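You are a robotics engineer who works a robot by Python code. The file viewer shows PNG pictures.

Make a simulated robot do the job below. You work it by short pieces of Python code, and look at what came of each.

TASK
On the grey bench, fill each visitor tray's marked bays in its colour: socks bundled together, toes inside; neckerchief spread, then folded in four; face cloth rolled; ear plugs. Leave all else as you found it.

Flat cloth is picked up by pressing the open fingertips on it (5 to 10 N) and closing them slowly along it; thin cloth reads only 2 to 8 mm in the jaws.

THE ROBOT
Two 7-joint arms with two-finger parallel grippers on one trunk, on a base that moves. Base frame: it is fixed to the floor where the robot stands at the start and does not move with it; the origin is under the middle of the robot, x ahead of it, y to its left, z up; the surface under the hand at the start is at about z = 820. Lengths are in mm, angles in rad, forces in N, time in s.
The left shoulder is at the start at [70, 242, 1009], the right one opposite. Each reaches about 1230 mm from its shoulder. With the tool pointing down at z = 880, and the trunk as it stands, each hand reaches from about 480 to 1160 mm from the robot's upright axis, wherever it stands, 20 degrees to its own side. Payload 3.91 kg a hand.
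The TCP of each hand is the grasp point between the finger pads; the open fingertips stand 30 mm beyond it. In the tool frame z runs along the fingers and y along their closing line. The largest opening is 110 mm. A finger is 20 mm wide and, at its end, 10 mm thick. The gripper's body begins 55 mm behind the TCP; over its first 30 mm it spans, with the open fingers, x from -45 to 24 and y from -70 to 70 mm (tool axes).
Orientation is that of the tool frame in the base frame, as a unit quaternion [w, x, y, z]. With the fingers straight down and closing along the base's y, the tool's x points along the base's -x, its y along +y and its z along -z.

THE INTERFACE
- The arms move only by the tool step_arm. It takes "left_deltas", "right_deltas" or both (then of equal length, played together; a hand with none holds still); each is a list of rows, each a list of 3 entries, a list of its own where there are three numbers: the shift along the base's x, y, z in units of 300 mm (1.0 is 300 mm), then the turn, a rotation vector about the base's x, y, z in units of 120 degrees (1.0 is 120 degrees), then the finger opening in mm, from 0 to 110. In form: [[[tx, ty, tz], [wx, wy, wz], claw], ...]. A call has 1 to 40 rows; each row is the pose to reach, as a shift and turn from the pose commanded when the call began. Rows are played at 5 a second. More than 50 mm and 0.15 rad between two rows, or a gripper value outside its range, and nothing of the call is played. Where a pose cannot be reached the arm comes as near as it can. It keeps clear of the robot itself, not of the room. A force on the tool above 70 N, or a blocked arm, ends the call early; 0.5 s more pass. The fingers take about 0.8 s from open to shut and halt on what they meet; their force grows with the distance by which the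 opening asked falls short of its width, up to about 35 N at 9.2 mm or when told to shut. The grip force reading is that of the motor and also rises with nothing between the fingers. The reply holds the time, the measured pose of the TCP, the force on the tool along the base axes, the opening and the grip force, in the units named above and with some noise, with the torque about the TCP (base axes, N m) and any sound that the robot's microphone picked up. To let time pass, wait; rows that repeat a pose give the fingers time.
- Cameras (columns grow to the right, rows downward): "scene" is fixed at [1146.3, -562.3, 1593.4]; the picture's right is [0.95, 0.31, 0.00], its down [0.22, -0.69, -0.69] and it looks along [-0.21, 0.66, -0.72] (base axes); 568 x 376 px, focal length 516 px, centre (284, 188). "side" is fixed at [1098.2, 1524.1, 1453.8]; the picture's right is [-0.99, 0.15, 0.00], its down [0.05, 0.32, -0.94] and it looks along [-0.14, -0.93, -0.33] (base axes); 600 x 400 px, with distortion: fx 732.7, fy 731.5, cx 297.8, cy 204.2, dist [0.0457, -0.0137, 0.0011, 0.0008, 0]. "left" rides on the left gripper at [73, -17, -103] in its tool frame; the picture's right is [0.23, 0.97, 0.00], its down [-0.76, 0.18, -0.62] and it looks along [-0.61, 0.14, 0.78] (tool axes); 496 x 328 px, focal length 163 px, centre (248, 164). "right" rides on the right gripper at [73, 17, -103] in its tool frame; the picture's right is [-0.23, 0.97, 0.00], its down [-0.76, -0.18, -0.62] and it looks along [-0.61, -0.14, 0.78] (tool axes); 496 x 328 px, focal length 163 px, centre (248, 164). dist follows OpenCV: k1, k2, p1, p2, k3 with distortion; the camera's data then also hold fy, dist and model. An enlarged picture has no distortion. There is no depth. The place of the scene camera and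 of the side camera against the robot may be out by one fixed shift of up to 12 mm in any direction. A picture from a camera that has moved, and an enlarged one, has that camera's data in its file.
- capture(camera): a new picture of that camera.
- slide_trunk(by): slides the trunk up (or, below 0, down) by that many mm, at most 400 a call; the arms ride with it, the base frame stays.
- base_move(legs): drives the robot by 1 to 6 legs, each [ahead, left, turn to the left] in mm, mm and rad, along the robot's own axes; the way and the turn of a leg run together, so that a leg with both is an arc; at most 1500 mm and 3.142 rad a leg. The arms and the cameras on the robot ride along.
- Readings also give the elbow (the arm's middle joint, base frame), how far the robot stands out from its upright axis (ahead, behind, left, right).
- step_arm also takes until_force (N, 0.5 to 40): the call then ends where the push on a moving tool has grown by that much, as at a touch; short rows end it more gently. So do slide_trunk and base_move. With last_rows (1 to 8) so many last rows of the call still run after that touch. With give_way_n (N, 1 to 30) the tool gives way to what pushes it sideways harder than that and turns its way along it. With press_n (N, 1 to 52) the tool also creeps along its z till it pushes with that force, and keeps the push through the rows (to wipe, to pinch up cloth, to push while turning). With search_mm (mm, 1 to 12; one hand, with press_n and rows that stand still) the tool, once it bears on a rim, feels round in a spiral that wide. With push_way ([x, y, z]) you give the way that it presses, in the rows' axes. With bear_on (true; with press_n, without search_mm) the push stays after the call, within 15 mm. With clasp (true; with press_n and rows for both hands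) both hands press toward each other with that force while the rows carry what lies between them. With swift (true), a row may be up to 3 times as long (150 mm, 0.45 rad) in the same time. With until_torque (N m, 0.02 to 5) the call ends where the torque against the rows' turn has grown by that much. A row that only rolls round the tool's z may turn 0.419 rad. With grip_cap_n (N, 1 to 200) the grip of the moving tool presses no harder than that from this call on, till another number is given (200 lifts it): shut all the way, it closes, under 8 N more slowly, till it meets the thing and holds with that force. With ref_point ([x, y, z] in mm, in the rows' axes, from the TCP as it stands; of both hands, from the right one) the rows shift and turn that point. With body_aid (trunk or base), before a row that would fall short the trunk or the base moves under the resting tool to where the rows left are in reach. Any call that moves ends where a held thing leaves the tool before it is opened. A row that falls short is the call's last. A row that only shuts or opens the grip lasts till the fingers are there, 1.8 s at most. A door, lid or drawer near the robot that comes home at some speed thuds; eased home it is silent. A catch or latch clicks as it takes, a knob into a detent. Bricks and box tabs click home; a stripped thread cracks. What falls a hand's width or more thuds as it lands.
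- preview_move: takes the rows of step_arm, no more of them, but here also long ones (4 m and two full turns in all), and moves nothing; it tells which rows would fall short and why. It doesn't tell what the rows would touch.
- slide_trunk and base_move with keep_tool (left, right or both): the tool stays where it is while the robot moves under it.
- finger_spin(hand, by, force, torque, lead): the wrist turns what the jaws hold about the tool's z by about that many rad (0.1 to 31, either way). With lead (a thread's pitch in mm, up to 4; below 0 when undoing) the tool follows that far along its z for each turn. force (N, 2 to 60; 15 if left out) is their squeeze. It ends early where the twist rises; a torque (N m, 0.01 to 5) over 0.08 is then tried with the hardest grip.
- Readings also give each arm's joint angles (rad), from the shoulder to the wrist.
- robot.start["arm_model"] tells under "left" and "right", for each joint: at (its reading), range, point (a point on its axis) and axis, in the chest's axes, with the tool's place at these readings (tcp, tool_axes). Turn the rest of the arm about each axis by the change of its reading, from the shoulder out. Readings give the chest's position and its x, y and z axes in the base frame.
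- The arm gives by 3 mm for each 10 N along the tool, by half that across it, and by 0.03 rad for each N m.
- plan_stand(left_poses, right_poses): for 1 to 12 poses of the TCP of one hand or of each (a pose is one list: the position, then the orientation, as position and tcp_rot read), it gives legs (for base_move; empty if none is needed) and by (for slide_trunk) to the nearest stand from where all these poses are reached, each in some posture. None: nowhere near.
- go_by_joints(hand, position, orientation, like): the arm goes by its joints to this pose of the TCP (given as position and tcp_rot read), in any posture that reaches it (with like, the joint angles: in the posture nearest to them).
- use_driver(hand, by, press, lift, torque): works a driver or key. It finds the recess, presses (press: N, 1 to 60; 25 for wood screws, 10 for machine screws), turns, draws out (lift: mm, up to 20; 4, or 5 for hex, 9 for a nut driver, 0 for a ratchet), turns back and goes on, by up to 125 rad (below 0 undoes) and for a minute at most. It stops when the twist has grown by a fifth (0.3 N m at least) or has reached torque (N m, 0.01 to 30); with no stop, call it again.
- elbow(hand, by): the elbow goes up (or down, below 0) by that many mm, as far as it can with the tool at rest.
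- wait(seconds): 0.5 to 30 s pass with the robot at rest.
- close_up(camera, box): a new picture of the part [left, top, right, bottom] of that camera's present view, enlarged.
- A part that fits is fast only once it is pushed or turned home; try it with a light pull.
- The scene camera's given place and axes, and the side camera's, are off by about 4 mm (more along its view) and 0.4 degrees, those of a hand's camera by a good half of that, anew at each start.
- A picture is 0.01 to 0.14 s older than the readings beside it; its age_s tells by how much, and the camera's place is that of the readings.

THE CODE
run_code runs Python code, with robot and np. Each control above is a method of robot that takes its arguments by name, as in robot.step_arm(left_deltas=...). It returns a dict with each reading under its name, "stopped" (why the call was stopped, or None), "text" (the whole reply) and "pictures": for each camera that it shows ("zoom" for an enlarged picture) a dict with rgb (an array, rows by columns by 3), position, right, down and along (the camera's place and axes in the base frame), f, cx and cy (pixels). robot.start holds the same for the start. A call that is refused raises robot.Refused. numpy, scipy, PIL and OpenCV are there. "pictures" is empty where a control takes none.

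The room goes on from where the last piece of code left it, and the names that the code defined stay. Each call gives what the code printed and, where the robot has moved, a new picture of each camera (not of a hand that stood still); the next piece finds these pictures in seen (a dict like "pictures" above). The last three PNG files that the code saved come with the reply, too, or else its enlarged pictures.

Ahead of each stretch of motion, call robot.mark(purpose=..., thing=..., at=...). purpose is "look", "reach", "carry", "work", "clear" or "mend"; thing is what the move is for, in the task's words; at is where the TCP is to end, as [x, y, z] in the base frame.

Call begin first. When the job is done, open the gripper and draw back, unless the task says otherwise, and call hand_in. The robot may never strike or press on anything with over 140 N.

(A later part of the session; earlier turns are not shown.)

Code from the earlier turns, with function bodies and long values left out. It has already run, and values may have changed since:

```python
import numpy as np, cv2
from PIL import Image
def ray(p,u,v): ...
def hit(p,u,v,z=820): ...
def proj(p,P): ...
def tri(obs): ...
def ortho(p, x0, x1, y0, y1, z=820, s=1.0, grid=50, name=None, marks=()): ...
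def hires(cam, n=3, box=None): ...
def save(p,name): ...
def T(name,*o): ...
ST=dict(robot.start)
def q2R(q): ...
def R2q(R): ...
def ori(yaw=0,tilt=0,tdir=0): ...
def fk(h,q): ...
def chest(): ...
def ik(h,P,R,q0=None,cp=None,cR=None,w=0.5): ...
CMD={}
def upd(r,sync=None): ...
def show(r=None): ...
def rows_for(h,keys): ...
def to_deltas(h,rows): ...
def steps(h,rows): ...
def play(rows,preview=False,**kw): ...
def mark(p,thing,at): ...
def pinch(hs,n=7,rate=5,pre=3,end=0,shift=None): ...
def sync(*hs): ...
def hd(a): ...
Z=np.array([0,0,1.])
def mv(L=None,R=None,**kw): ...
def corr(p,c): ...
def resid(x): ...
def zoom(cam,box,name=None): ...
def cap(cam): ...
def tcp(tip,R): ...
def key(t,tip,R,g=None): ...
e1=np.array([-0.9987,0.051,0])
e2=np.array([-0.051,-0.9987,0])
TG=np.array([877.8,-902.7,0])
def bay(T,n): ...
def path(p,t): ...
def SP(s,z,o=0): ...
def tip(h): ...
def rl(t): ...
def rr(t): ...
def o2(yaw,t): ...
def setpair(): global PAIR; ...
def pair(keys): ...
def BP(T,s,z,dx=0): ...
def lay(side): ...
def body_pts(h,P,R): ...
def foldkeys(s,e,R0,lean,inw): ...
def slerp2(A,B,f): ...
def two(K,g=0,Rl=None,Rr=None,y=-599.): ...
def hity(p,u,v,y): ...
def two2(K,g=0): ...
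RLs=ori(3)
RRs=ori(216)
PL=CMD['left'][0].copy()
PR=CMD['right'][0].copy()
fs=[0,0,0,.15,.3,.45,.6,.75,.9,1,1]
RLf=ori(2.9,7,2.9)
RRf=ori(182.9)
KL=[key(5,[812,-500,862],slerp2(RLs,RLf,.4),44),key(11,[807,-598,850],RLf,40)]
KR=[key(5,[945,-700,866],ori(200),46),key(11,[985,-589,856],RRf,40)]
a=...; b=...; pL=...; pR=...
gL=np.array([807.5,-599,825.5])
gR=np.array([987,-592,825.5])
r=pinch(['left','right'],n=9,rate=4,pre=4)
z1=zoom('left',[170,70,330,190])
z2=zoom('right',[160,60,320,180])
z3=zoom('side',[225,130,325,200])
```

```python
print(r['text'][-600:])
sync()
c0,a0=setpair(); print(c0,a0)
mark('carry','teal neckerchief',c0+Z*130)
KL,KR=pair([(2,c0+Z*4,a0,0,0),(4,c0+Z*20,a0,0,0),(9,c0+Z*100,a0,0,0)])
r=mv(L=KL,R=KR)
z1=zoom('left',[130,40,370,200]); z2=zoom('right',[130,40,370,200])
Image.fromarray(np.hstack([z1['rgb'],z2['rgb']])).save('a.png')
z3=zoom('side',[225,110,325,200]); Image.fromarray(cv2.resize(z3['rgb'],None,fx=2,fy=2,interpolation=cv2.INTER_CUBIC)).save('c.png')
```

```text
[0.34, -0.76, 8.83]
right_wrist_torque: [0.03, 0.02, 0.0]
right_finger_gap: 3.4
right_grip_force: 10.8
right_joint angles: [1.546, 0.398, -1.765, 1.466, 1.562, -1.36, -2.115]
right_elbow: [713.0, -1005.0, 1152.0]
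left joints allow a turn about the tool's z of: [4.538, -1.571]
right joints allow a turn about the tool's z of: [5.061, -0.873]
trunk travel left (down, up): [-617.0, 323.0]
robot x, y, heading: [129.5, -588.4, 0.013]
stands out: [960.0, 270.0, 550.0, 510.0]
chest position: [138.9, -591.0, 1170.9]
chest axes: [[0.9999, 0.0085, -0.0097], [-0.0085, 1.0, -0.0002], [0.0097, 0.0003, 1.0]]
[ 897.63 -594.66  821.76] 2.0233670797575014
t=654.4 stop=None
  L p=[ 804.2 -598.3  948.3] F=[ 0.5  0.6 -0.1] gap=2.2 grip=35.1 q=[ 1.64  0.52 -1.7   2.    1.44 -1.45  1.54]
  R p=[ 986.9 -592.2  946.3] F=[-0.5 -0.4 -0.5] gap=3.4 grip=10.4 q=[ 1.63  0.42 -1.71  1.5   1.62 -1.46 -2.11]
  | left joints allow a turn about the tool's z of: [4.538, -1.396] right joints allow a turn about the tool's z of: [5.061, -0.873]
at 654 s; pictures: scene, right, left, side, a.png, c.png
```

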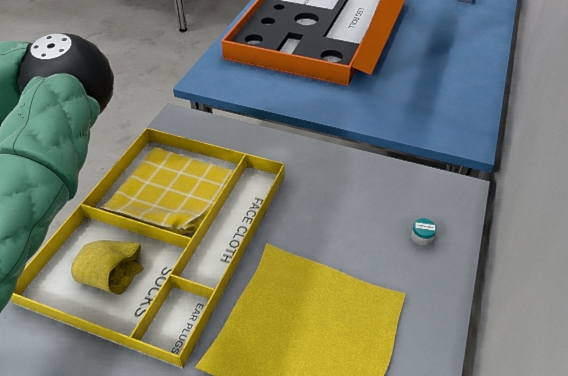

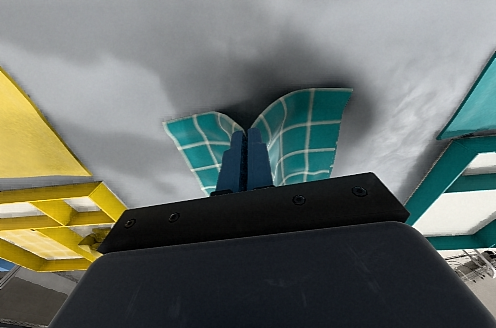

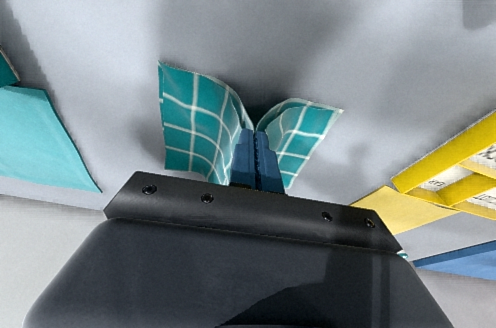

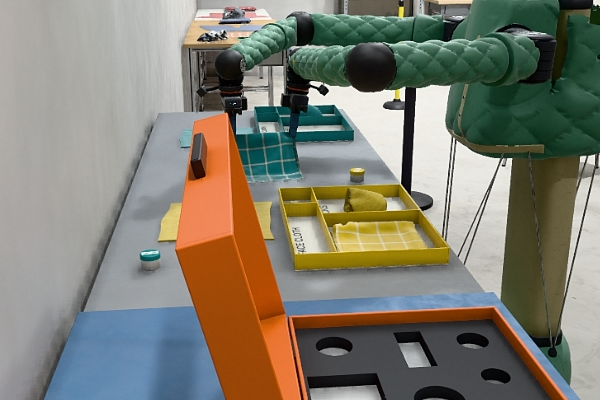

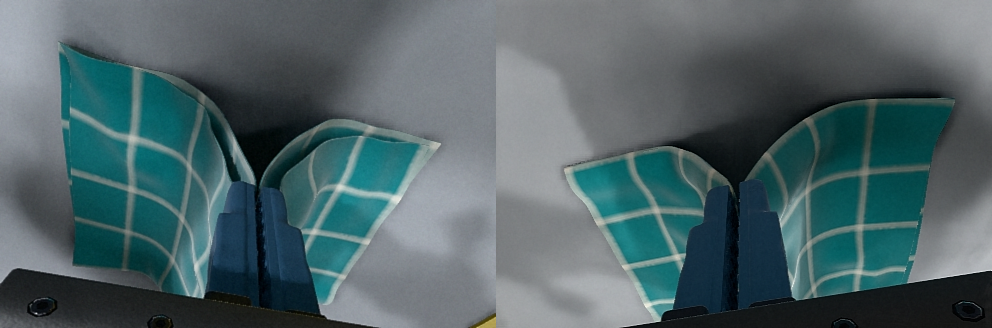

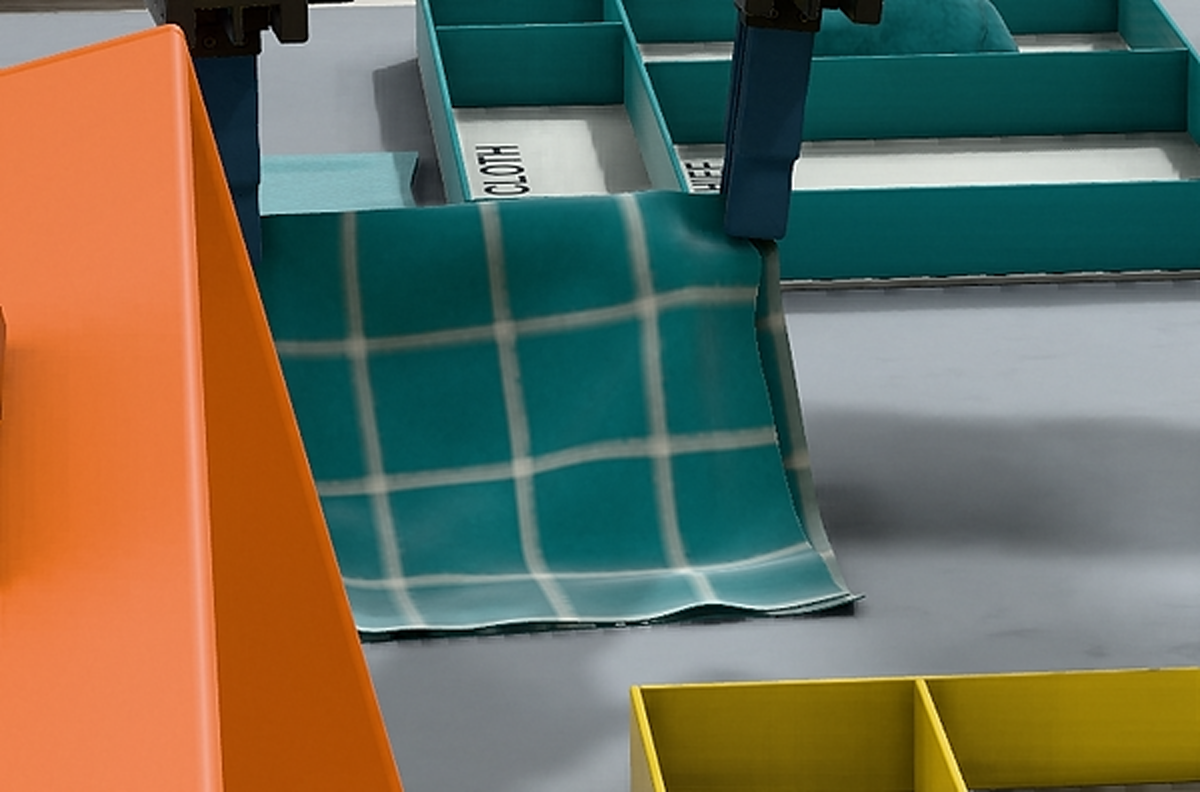

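```python
S0=BP(TG,-105,1040,1); print(S0,e1,e2)
KL,KR=pair([(4,c0+[-5,-5,175],a0,0,0),(9,[850,-650,1052],1,0,0),(17,[728,-788,1050],-2.9,0,0)])
r=mv(L=KL,R=KR,preview=True)
if 'every row' in r['text']:
    mark('carry','teal neckerchief',S0)
    r=mv(L=KL,R=KR)
    pL=hires('left',3); pR=hires('right',3)
    wl=[TG+e1*a+e2*b+Z*861 for a in(0,86,323) for b in(0,238,441)]
    a=ortho(pL,520,900,-1200,-820,z=861,s=1.6,grid=20,marks=wl); b=ortho(pR,520,900,-1200,-820,z=861,s=1.6,grid=20,marks=wl)
    Image.fromarray(np.hstack([a,b])).save('a.png')
    pS=hires('side',5,[230,30,390,200]); Image.fromarray(pS['rgb']).save('c.png')
```

```text
[ 677.92 -787.36 1040.  ] [-1.    0.05  0.  ] [-0.05 -1.    0.  ]
left rows 17 max step 30.2 0.012
right rows 17 max step 31.8 0.012
every row is in reach
t=659.0 stop=None
  L p=[ 634.8 -783.2 1076.2] F=[ 0.6  0.8 -0.1] gap=2.2 grip=34.8 q=[ 1.8   0.16 -1.56  2.06  1.66 -1.55  1.86]
  R p=[ 817.2 -792.7 1074.5] F=[-0.2 -0.4 -0.4] gap=3.4 grip=10.3 q=[ 1.8   0.89 -1.66  2.02  1.73 -1.59 -1.97]
  | left joints allow a turn about the tool's z of: [4.712, -1.92] right joints allow a turn about the tool's z of: [5.061, -1.047]
at 662 s; pictures: scene, right, left, side, a.png, c.png
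```

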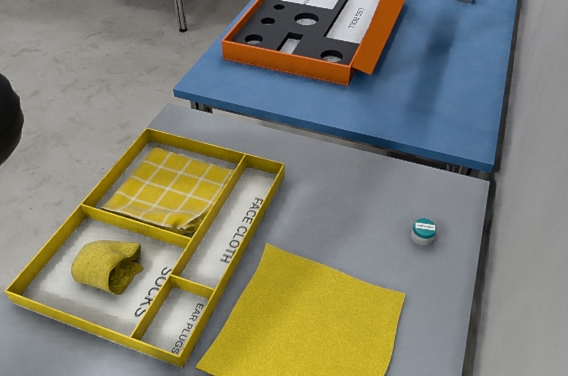

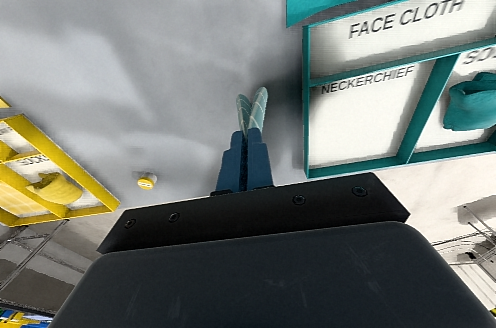

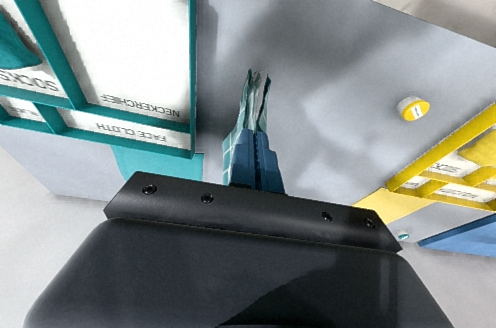

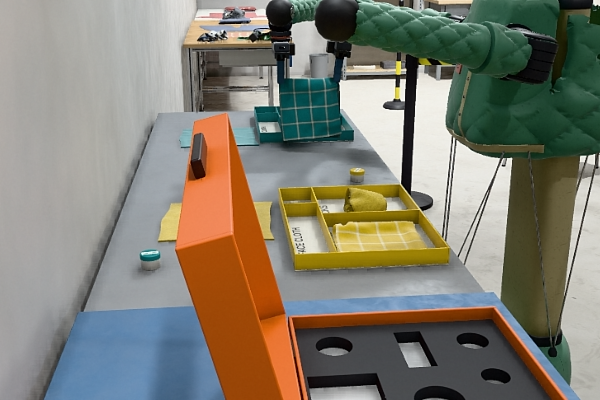

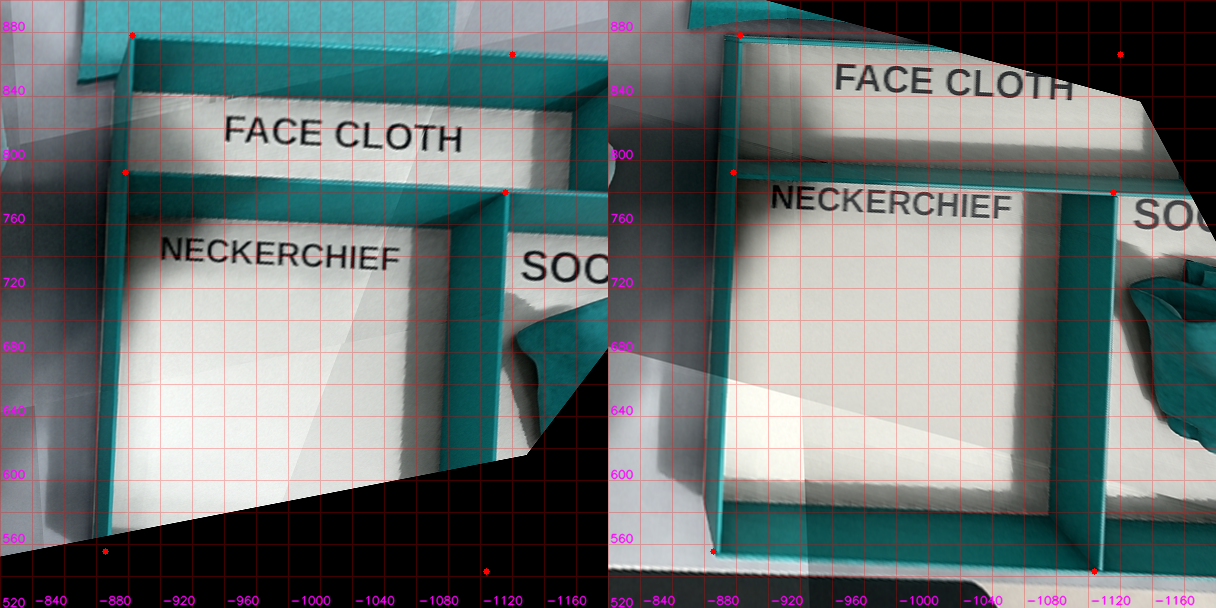

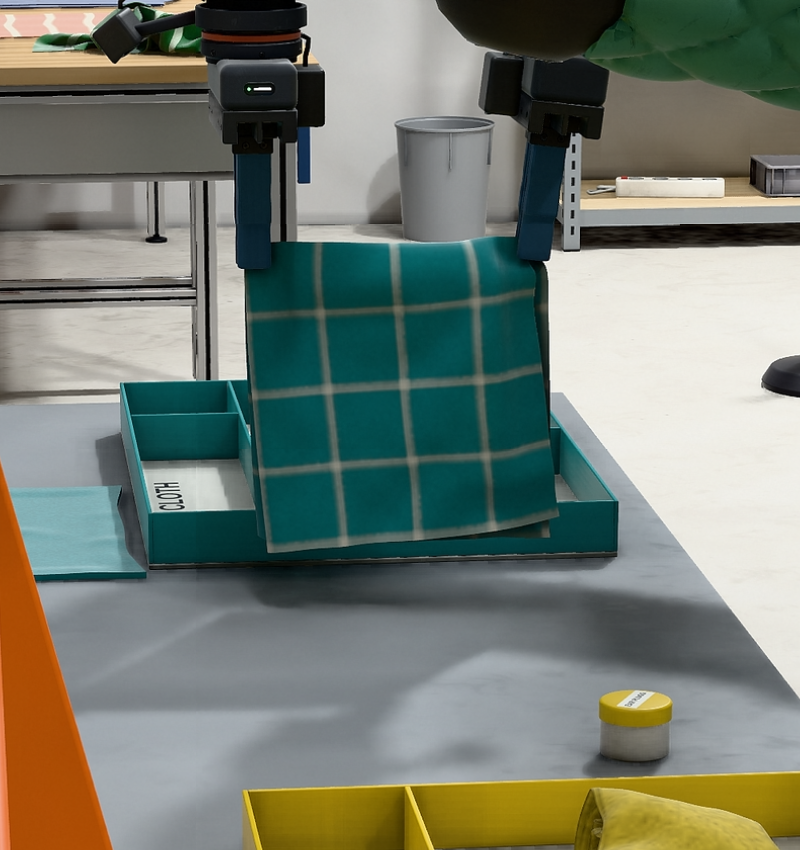

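```python
mark('carry','teal neckerchief',S0)
r=robot.base_move(legs=[[-90,-385,0]],keep_tool='both'); upd(r); show(r)
print(ST['robot x, y, heading'])
print(CMD['left'][0],CMD['right'][0])
upd(r,['left','right'])
c1,a1=setpair(); print(c1,a1)
pts=[(4,-102,1032,0),(7,-97,1001,0),(10,-76,974,2),(14,-34,932,5),(18,8,897,8),(22,54,866,11),(26,104,846,13),(31,160,837,15),(36,207,833,15)]
KL,KR=pair([(t,BP(TG,s,z,1),-2.9,l,0) for t,s,z,l in pts])
r=mv(L=KL,R=KR,preview=True)
pL=hires('left',3); pR=hires('right',3)
a=ortho(pL,520,900,-1200,-820,z=861,s=1.6,grid=20,marks=wl); b=ortho(pR,520,900,-1200,-820,z=861,s=1.6,grid=20,marks=wl)
Image.fromarray(np.hstack([a,b])).save('a.png')
```

```text
t=670.4 stop=None
  L p=[ 635.4 -780.3 1075.7] F=[ 0.7  0.7 -0.1] gap=2.2 grip=34.8 q=[ 1.78  0.96 -1.58  2.28  1.64 -1.58  1.28]
  R p=[ 818.1 -789.6 1073.6] F=[-0.5 -0.3 -0.4] gap=3.4 grip=10.6 q=[ 1.77  0.17 -1.64  1.48  1.75 -1.55 -1.79]
[41.7, -975.0, 0.009]
[ 635.03 -783.35 1080.44] [ 817.32 -792.52 1079.34]
[ 728.64 -784.99 1044.77] -2.98942399088042
left rows 36 max step 18.0 0.015
right rows 36 max step 18.0 0.015
every row is in reach
at 673 s; pictures: scene, side, a.png
```

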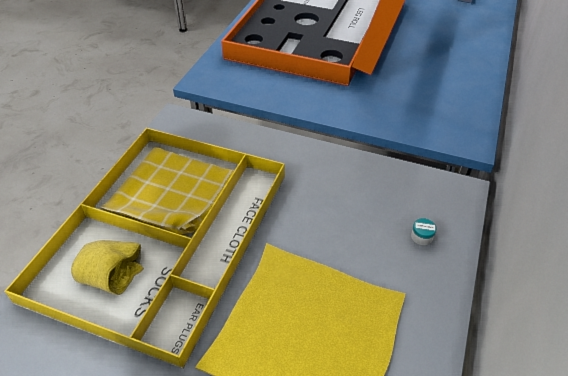

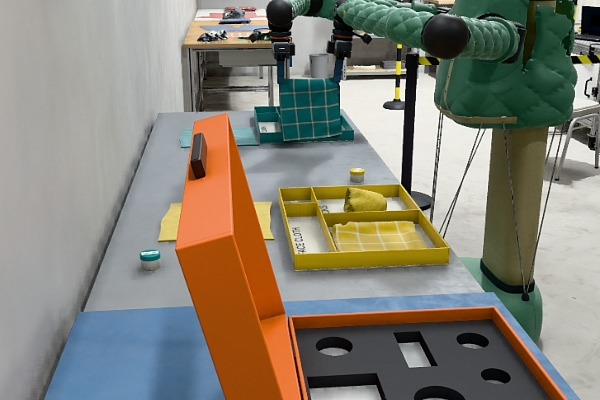

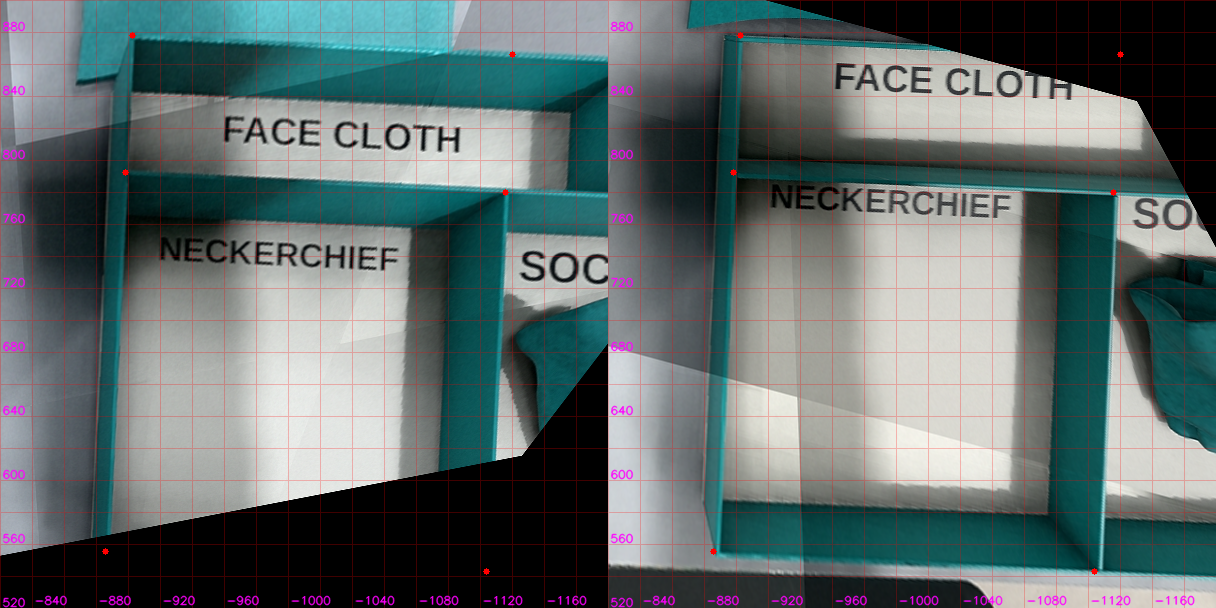

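```python
KL,KR=pair([(t,BP(TG,s,z,-2),-2.9,l,0) for t,s,z,l in pts])
mark('carry','teal neckerchief',BP(TG,207,863,-2))
r=mv(L=KL,R=KR)
pL=hires('left',3); pR=hires('right',3)
Image.fromarray(pL['rgb']).save('a.png'); Image.fromarray(pR['rgb']).save('b.png')
z3=zoom('side',[250,85,360,158]); Image.fromarray(cv2.resize(z3['rgb'],None,fx=2,fy=2,interpolation=cv2.INTER_CUBIC)).save('c.png')
```

```text
t=680.8 stop=None
  L p=[  571.1 -1104.8   863.5] F=[0.7 1.1 1.4] gap=2.2 grip=35.0 q=[ 1.53  0.17 -1.78  2.04  1.37 -1.69  1.83]
  R p=[  753.3 -1114.8   861.5] F=[-0.6 -0.1 -0.2] gap=3.4 grip=10.3 q=[ 1.51  0.84 -1.73  1.96  1.55 -1.16 -1.99]
  | left joints allow a turn about the tool's z of: [4.712, -1.222] right joints allow a turn about the tool's z of: [4.887, -0.873]
at 681 s; pictures: scene, right, left, side, a.png, b.png, c.png
```

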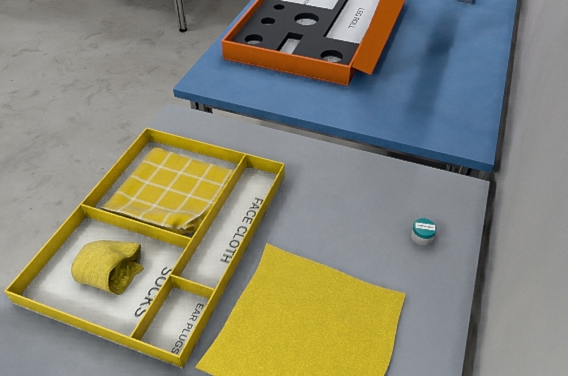

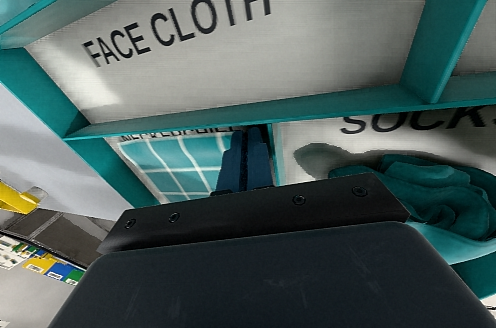

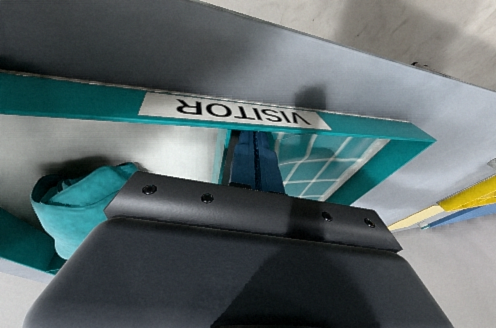

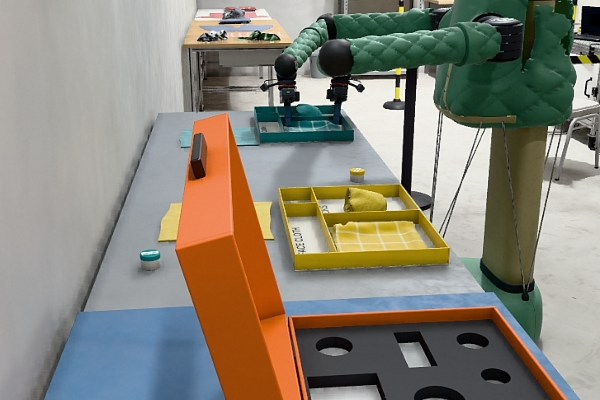

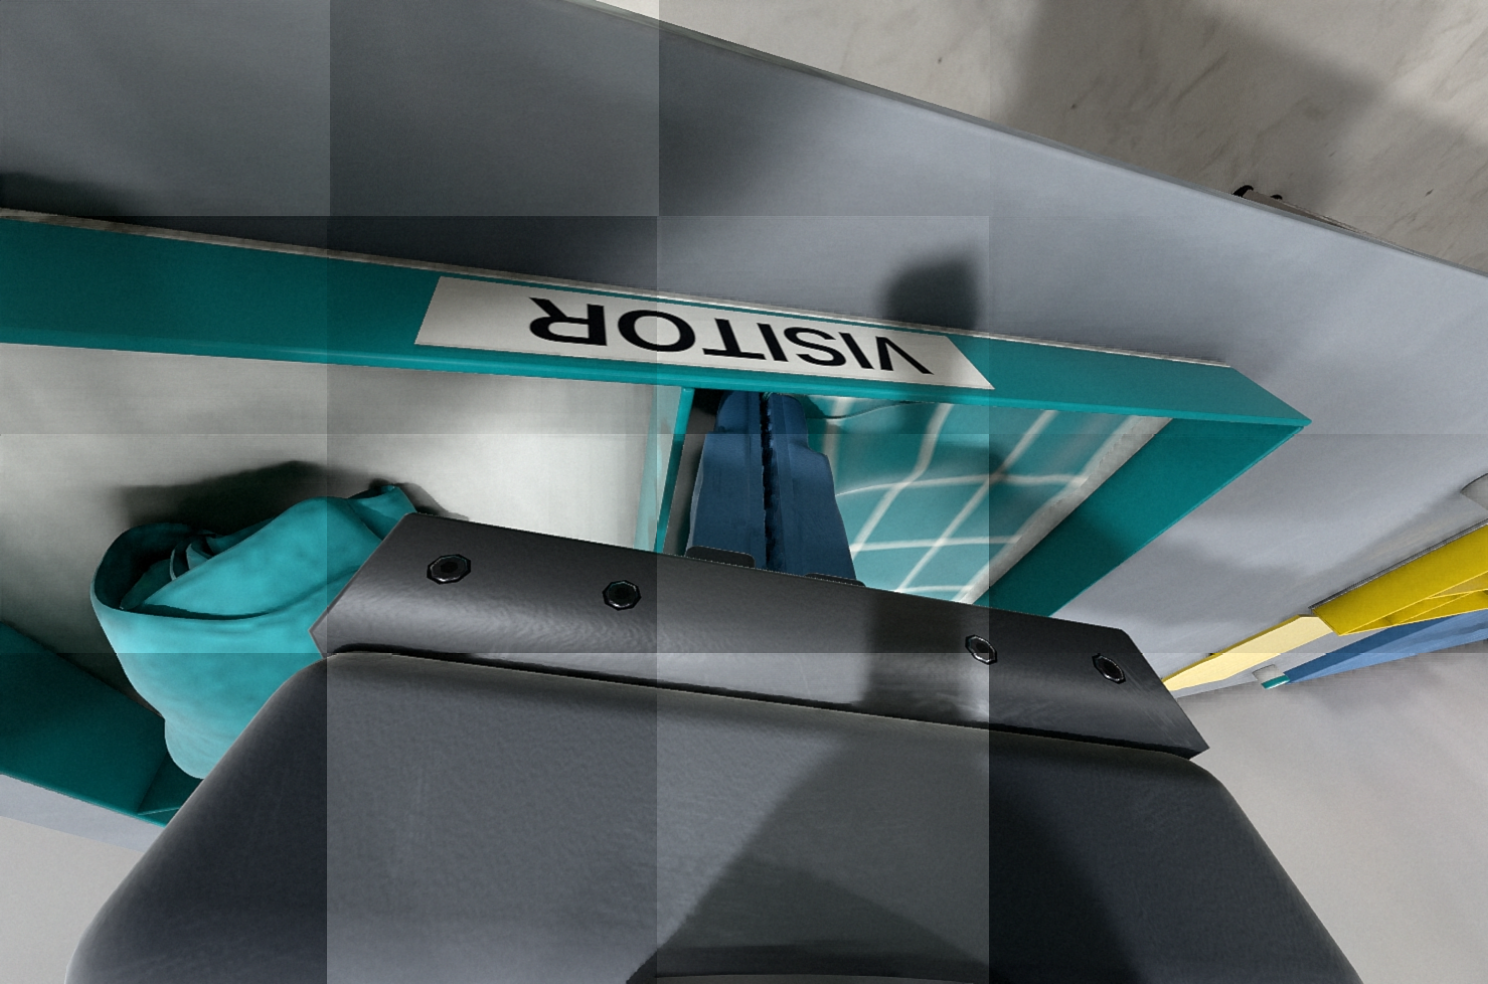

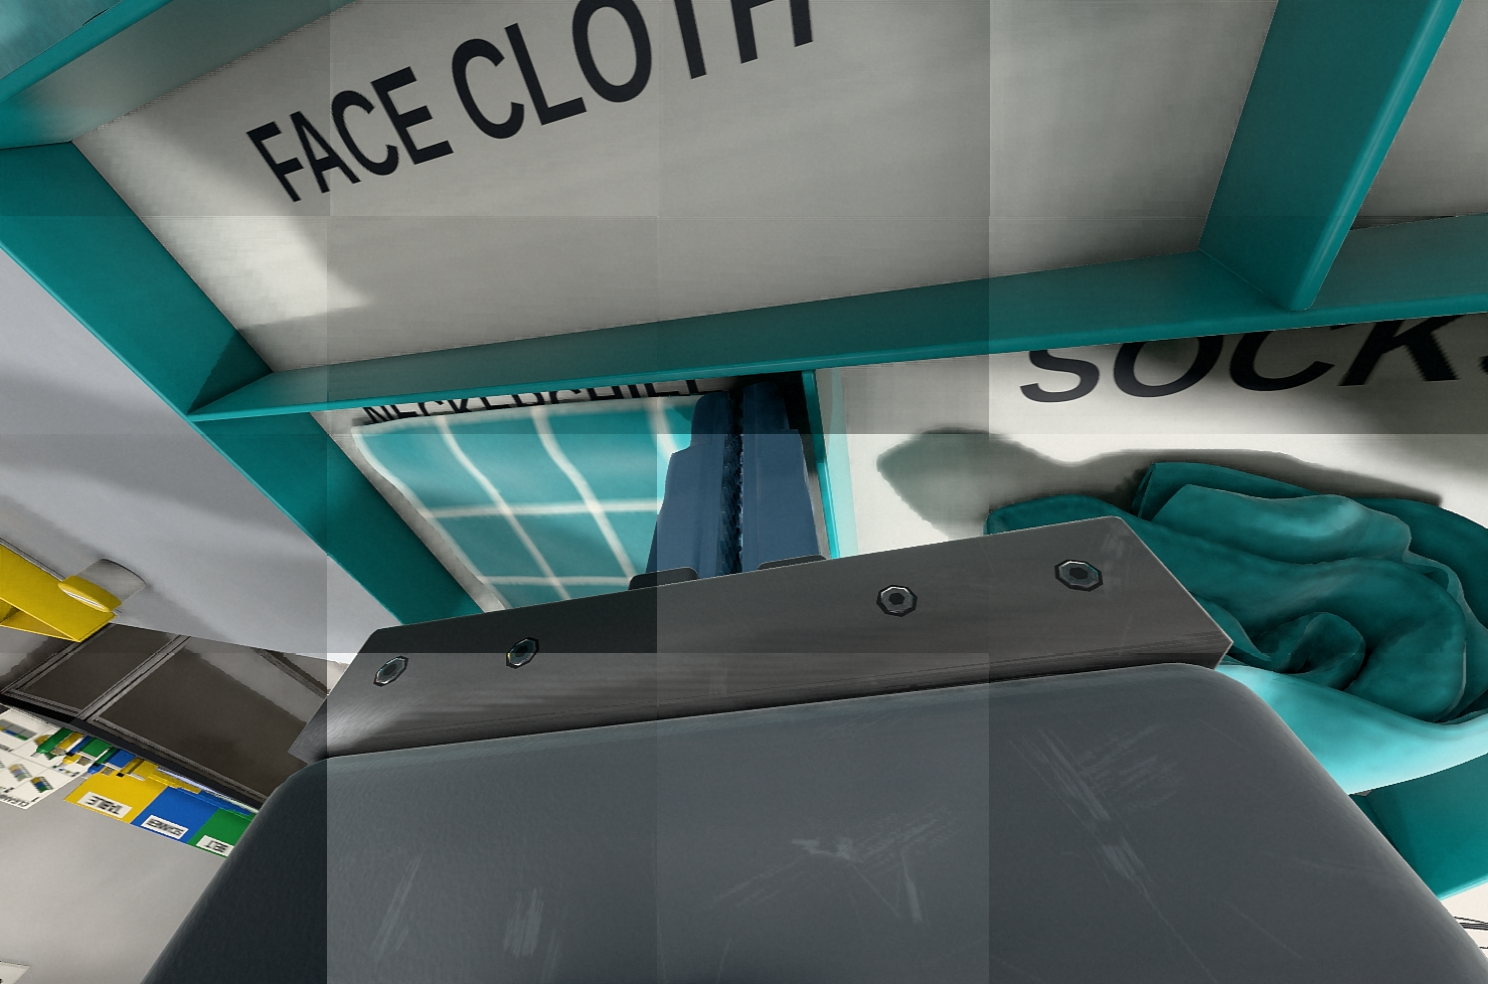

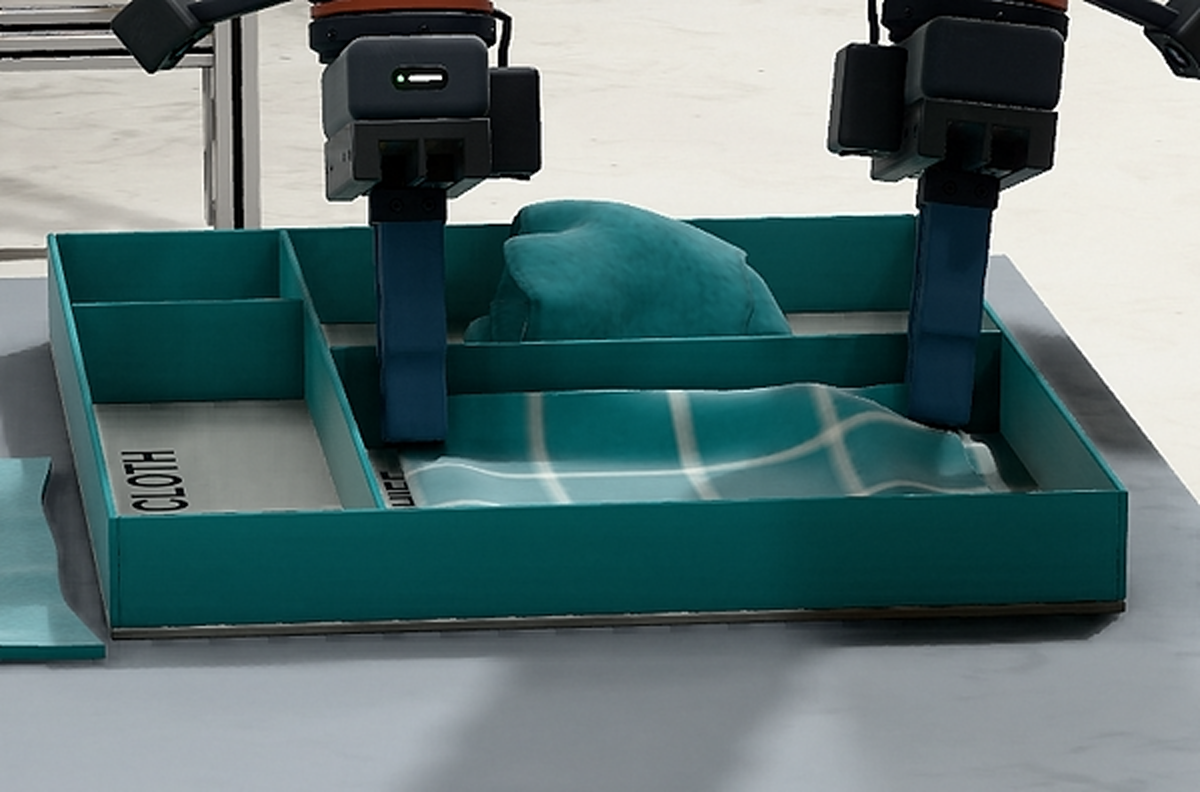

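```python
KL,KR=pair([(1,BP(TG,207,834,-2),-2.9,15,8),(3,BP(TG,207,836,-2),-2.9,15,16),(4,BP(TG,208,839,-2),-2.9,15,16),(8,BP(TG,219,885,-2),-2.9,13,16),(11,BP(TG,215,935,-2),-2.9,6,16)])
mark('clear','teal neckerchief',BP(TG,215,965,-2))
r=mv(L=KL,R=KR)
pL=hires('left',3); pR=hires('right',3)
a=ortho(pL,530,820,-1170,-870,z=832,s=2,grid=20); b=ortho(pR,530,820,-1170,-870,z=832,s=2,grid=20)
Image.fromarray(np.hstack([a,b])).save('a.png')
Image.fromarray(pR['rgb']).save('b.png')
z3=zoom('side',[250,85,360,158]); Image.fromarray(cv2.resize(z3['rgb'],None,fx=2,fy=2,interpolation=cv2.INTER_CUBIC)).save('c.png')
```

```text
t=689.0 stop=None
  L p=[  570.9 -1108.3   966.1] F=[0.5 0.7 0.2] gap=16.3 grip=0.0 q=[ 1.6   0.24 -1.62  2.11  1.47 -1.66  1.82]
  R p=[  753.1 -1117.6   963.7] F=[ 0.2 -0.4 -0.3] gap=16.3 grip=0.0 q=[ 1.67  0.81 -1.72  1.98  1.63 -1.37 -1.93]
  | left joints allow a turn about the tool's z of: [4.712, -1.222] right joints allow a turn about the tool's z of: [4.887, -1.047]
at 689 s; pictures: scene, right, left, side, a.png, b.png, c.png
```

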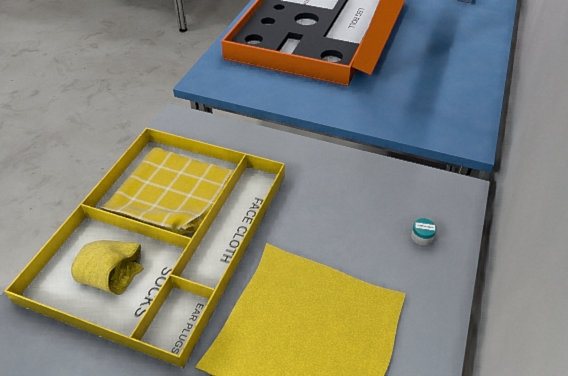

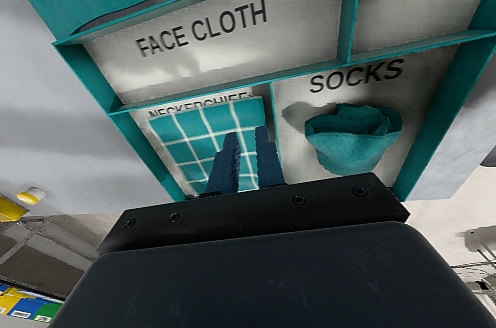

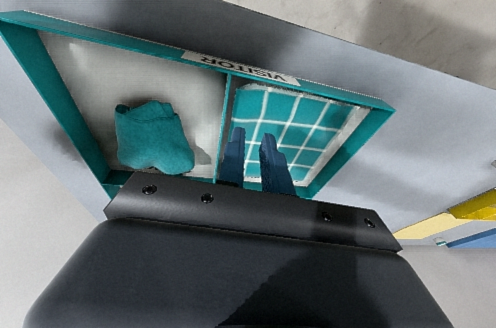

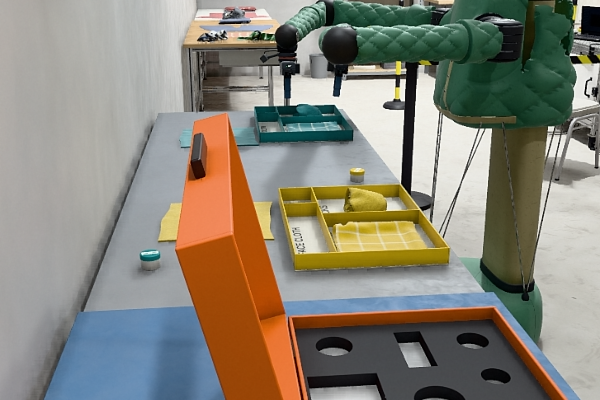

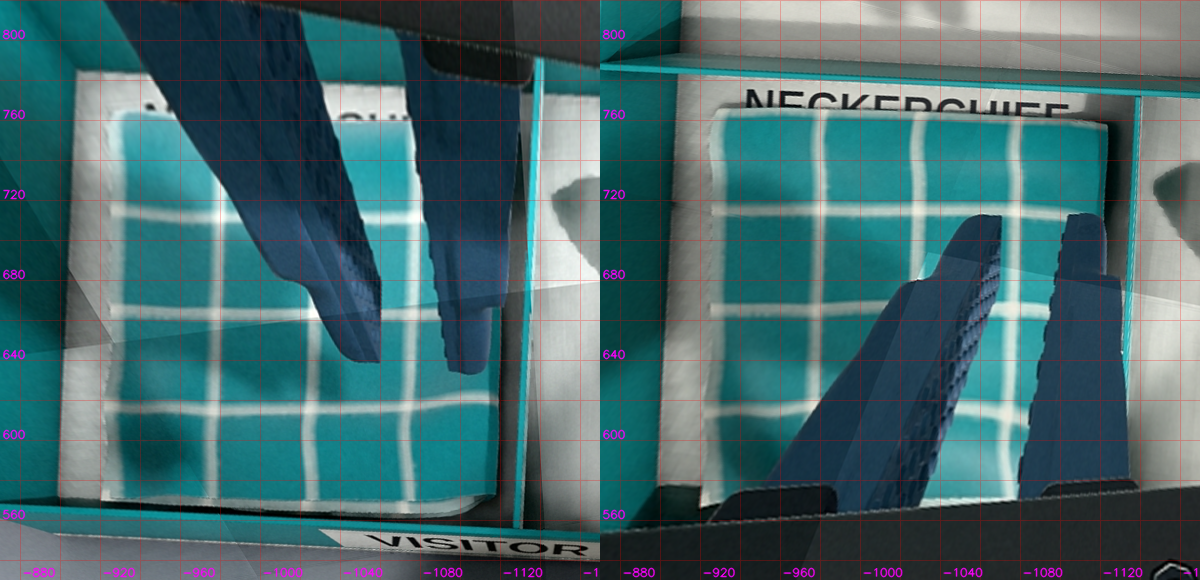

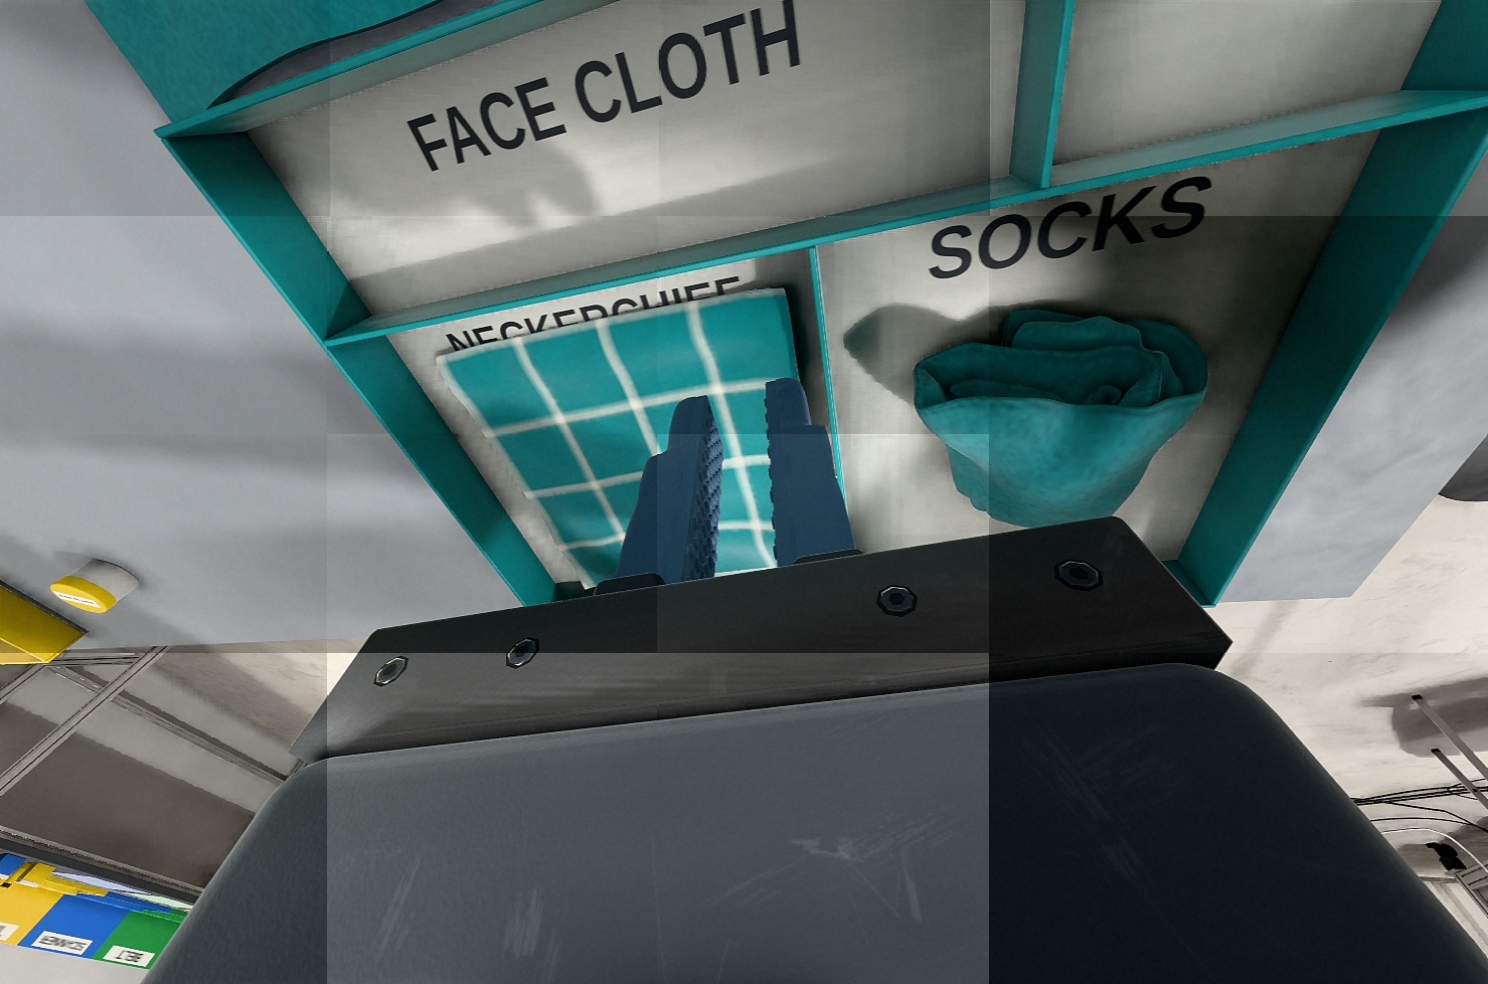

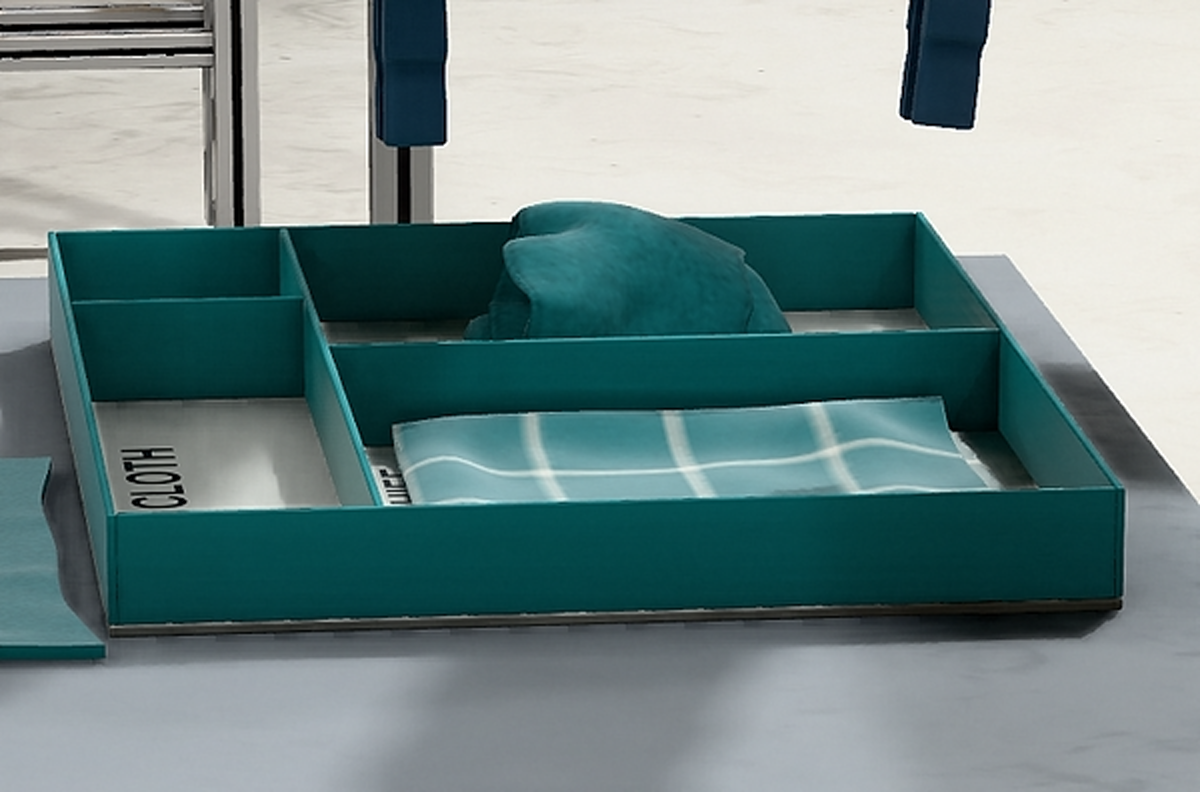

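```python
mark('reach','teal face cloth',[1115,-1012,895])
r=robot.base_move(legs=[[62,44,0]]); upd(r,['left','right']); show(r); print(ST['robot x, y, heading'])
FY=-2.3
def ft(h,t,yaw=None):
    """side-by-side hand, closing along the cloth's length; t>0: wrist leans away from the robot"""
    y=FY if yaw is None else yaw
    return ori(y+(-90 if h=='left' else 90),abs(t),y+(180 if t>=0 else 0))
RL0=CMD['left'][1]; RR0=CMD['right'][1]
KL=[key(5,[750,-965,940],slerp2(RL0,ft('left',3),.35),30),key(10,[950,-900,915],slerp2(RL0,ft('left',3),.8),48),key(13,[1070,-920,885],ft('left',3),56),key(16,[1117,-942,862],ft('left',3),56)]
KR=[key(5,[930,-1090,928],slerp2(RR0,ft('right',3),.35),30),key(10,[1050,-1100,900],slerp2(RR0,ft('right',3),.8),48),key(13,[1095,-1095,880],ft('right',3),56),key(16,[1111,-1086,862],ft('right',3),56)]
r=mv(L=KL,R=KR,preview=True)
if 'every row' in r['text']:
    r=mv(L=KL,R=KR)
    pL=hires('left',3); pR=hires('right',3)
    a=ortho(pL,1020,1200,-1030,-850,z=824.5,s=3.3,grid=20,marks=[tip('left')]); b=ortho(pR,1020,1200,-1180,-1000,z=824.5,s=3.3,grid=20,marks=[tip('right')])
    Image.fromarray(np.hstack([a,b])).save('a.png')
```

```text
t=690.2 stop=None
  L p=[  634.  -1064.1   965.6] F=[ 0.4  1.  -0.2] gap=16.3 grip=0.0 q=[ 1.6   0.23 -1.62  2.11  1.47 -1.66  1.82]
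  R p=[  815.9 -1073.9   963.1] F=[ 0.2 -0.3  0. ] gap=16.3 grip=0.1 q=[ 1.68  0.81 -1.72  1.99  1.63 -1.37 -1.93]
[104.8, -933.5, 0.004]
left rows 17 max step 44.4 0.142
right rows 17 max step 28.8 0.143
every row is in reach
t=694.8 stop=None
  L p=[1117.6 -941.8  893.6] F=[0.3 0.6 0.6] gap=54.2 grip=0.0 q=[ 1.51  0.14 -1.62  0.85  1.59 -1.52 -0.91]
  R p=[ 1111.9 -1086.3   893.7] F=[ 0.1 -0.3  0.2] gap=54.2 grip=0.0 q=[ 1.6   0.4  -1.79  1.04  1.73 -1.44 -0.9 ]
  | left joints allow a turn about the tool's z of: [1.92, -3.84] right joints allow a turn about the tool's z of: [4.014, -1.92]
at 695 s; pictures: scene, right, left, side, a.png
```

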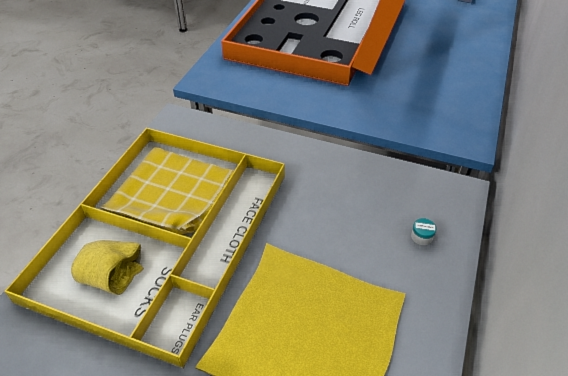

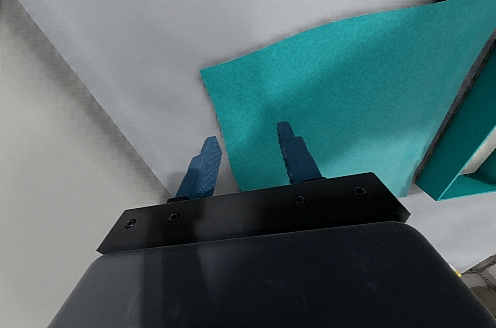

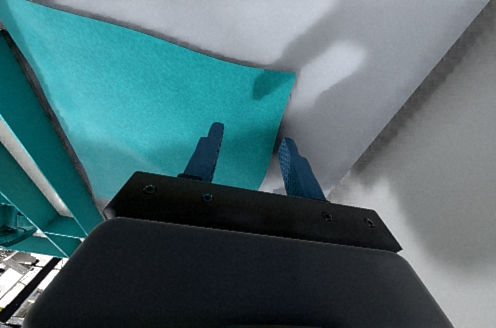

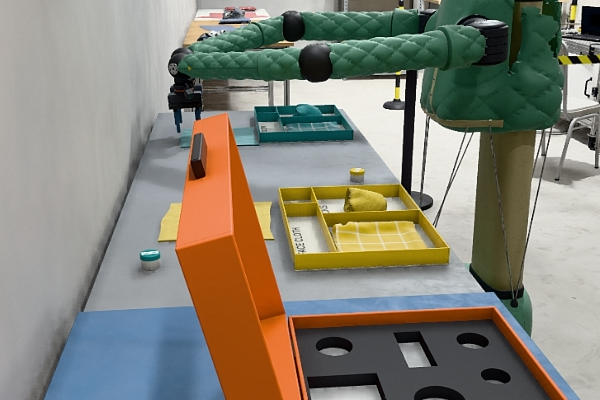

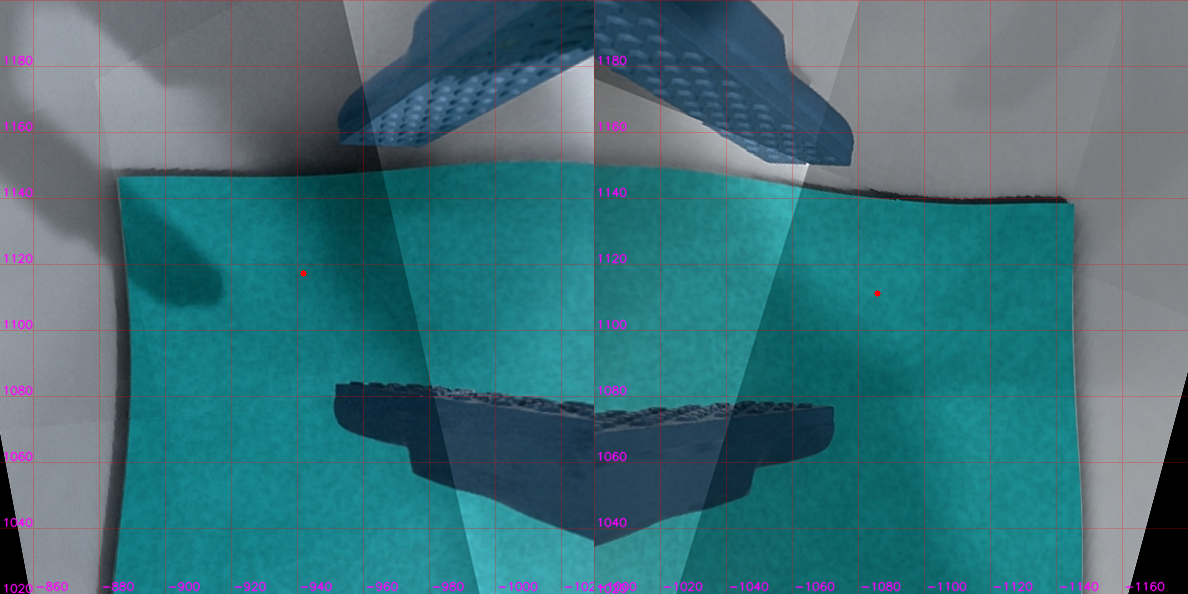

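```python
def plough(c,g0,t0,t1,n=7,rate=5,pre=2,end=0,shift=0,yaw=None,**kw):
    rows={}
    for h in c:
        gs=[g0]*pre+list(np.arange(g0-rate,max(end,14),-rate))+[end]*3
        rr=[]
        for x in gs:
            f=min(1,(g0-x)/(g0-max(end,14))); R=ft(h,t0+(t1-t0)*f,yaw)
            rr.append((tcp(tip(h)+hd(FY if yaw is None else yaw)*shift*f,R),R,x))
        rows[h]=rr
    return play(rows,press_n=n,**kw)
gL=np.array([1124,-943.5,822.5]); gR=np.array([1117,-1087.5,822.5])
mark('reach','teal face cloth',gL+Z*30)
mv(L=[key(3,gL+Z*10,ft('left',3),56),key(5,gL,ft('left',3),56)],R=[key(3,gR+Z*10,ft('right',3),56),key(5,gR,ft('right',3),56)])
r=plough(['left','right'],56,3,6)
z1=zoom('left',[150,30,350,190]); z2=zoom('right',[146,30,346,190])
Image.fromarray(np.hstack([z1['rgb'],z2['rgb']])).save('a.png')
z3=zoom('side',[165,115,225,160]); Image.fromarray(cv2.resize(z3['rgb'],None,fx=2,fy=2,interpolation=cv2.INTER_CUBIC)).save('c.png')
```

```text
t=696.2 stop=None
  L p=[1124.6 -943.5  853. ] F=[0.2 0.6 1. ] gap=54.2 grip=0.4 q=[ 1.47  0.11 -1.61  0.78  1.57 -1.49 -0.94]
  R p=[ 1117.4 -1089.    853.1] F=[-0.2 -0.5  0.2] gap=54.2 grip=0.0 q=[ 1.55  0.38 -1.78  0.99  1.7  -1.41 -0.93]
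  | left joints allow a turn about the tool's z of: [1.92, -4.014] right joints allow a turn about the tool's z of: [4.014, -1.92]
t=699.2 stop=None
  L p=[1126.4 -943.3  852.5] F=[0.4 0.6 7.5] gap=6.2 grip=24.2 q=[ 1.46  0.07 -1.6   0.69  1.59 -1.54 -0.99]
  R p=[ 1119.3 -1088.1   852.4] F=[-1.6 -0.9  8. ] gap=7.4 grip=24.5 q=[ 1.54  0.35 -1.77  0.92  1.73 -1.46 -0.96]
  | left joints allow a turn about the tool's z of: [1.92, -4.014] right joints allow a turn about the tool's z of: [4.014, -1.92]
at 699 s; pictures: scene, right, left, side, a.png, c.png
```

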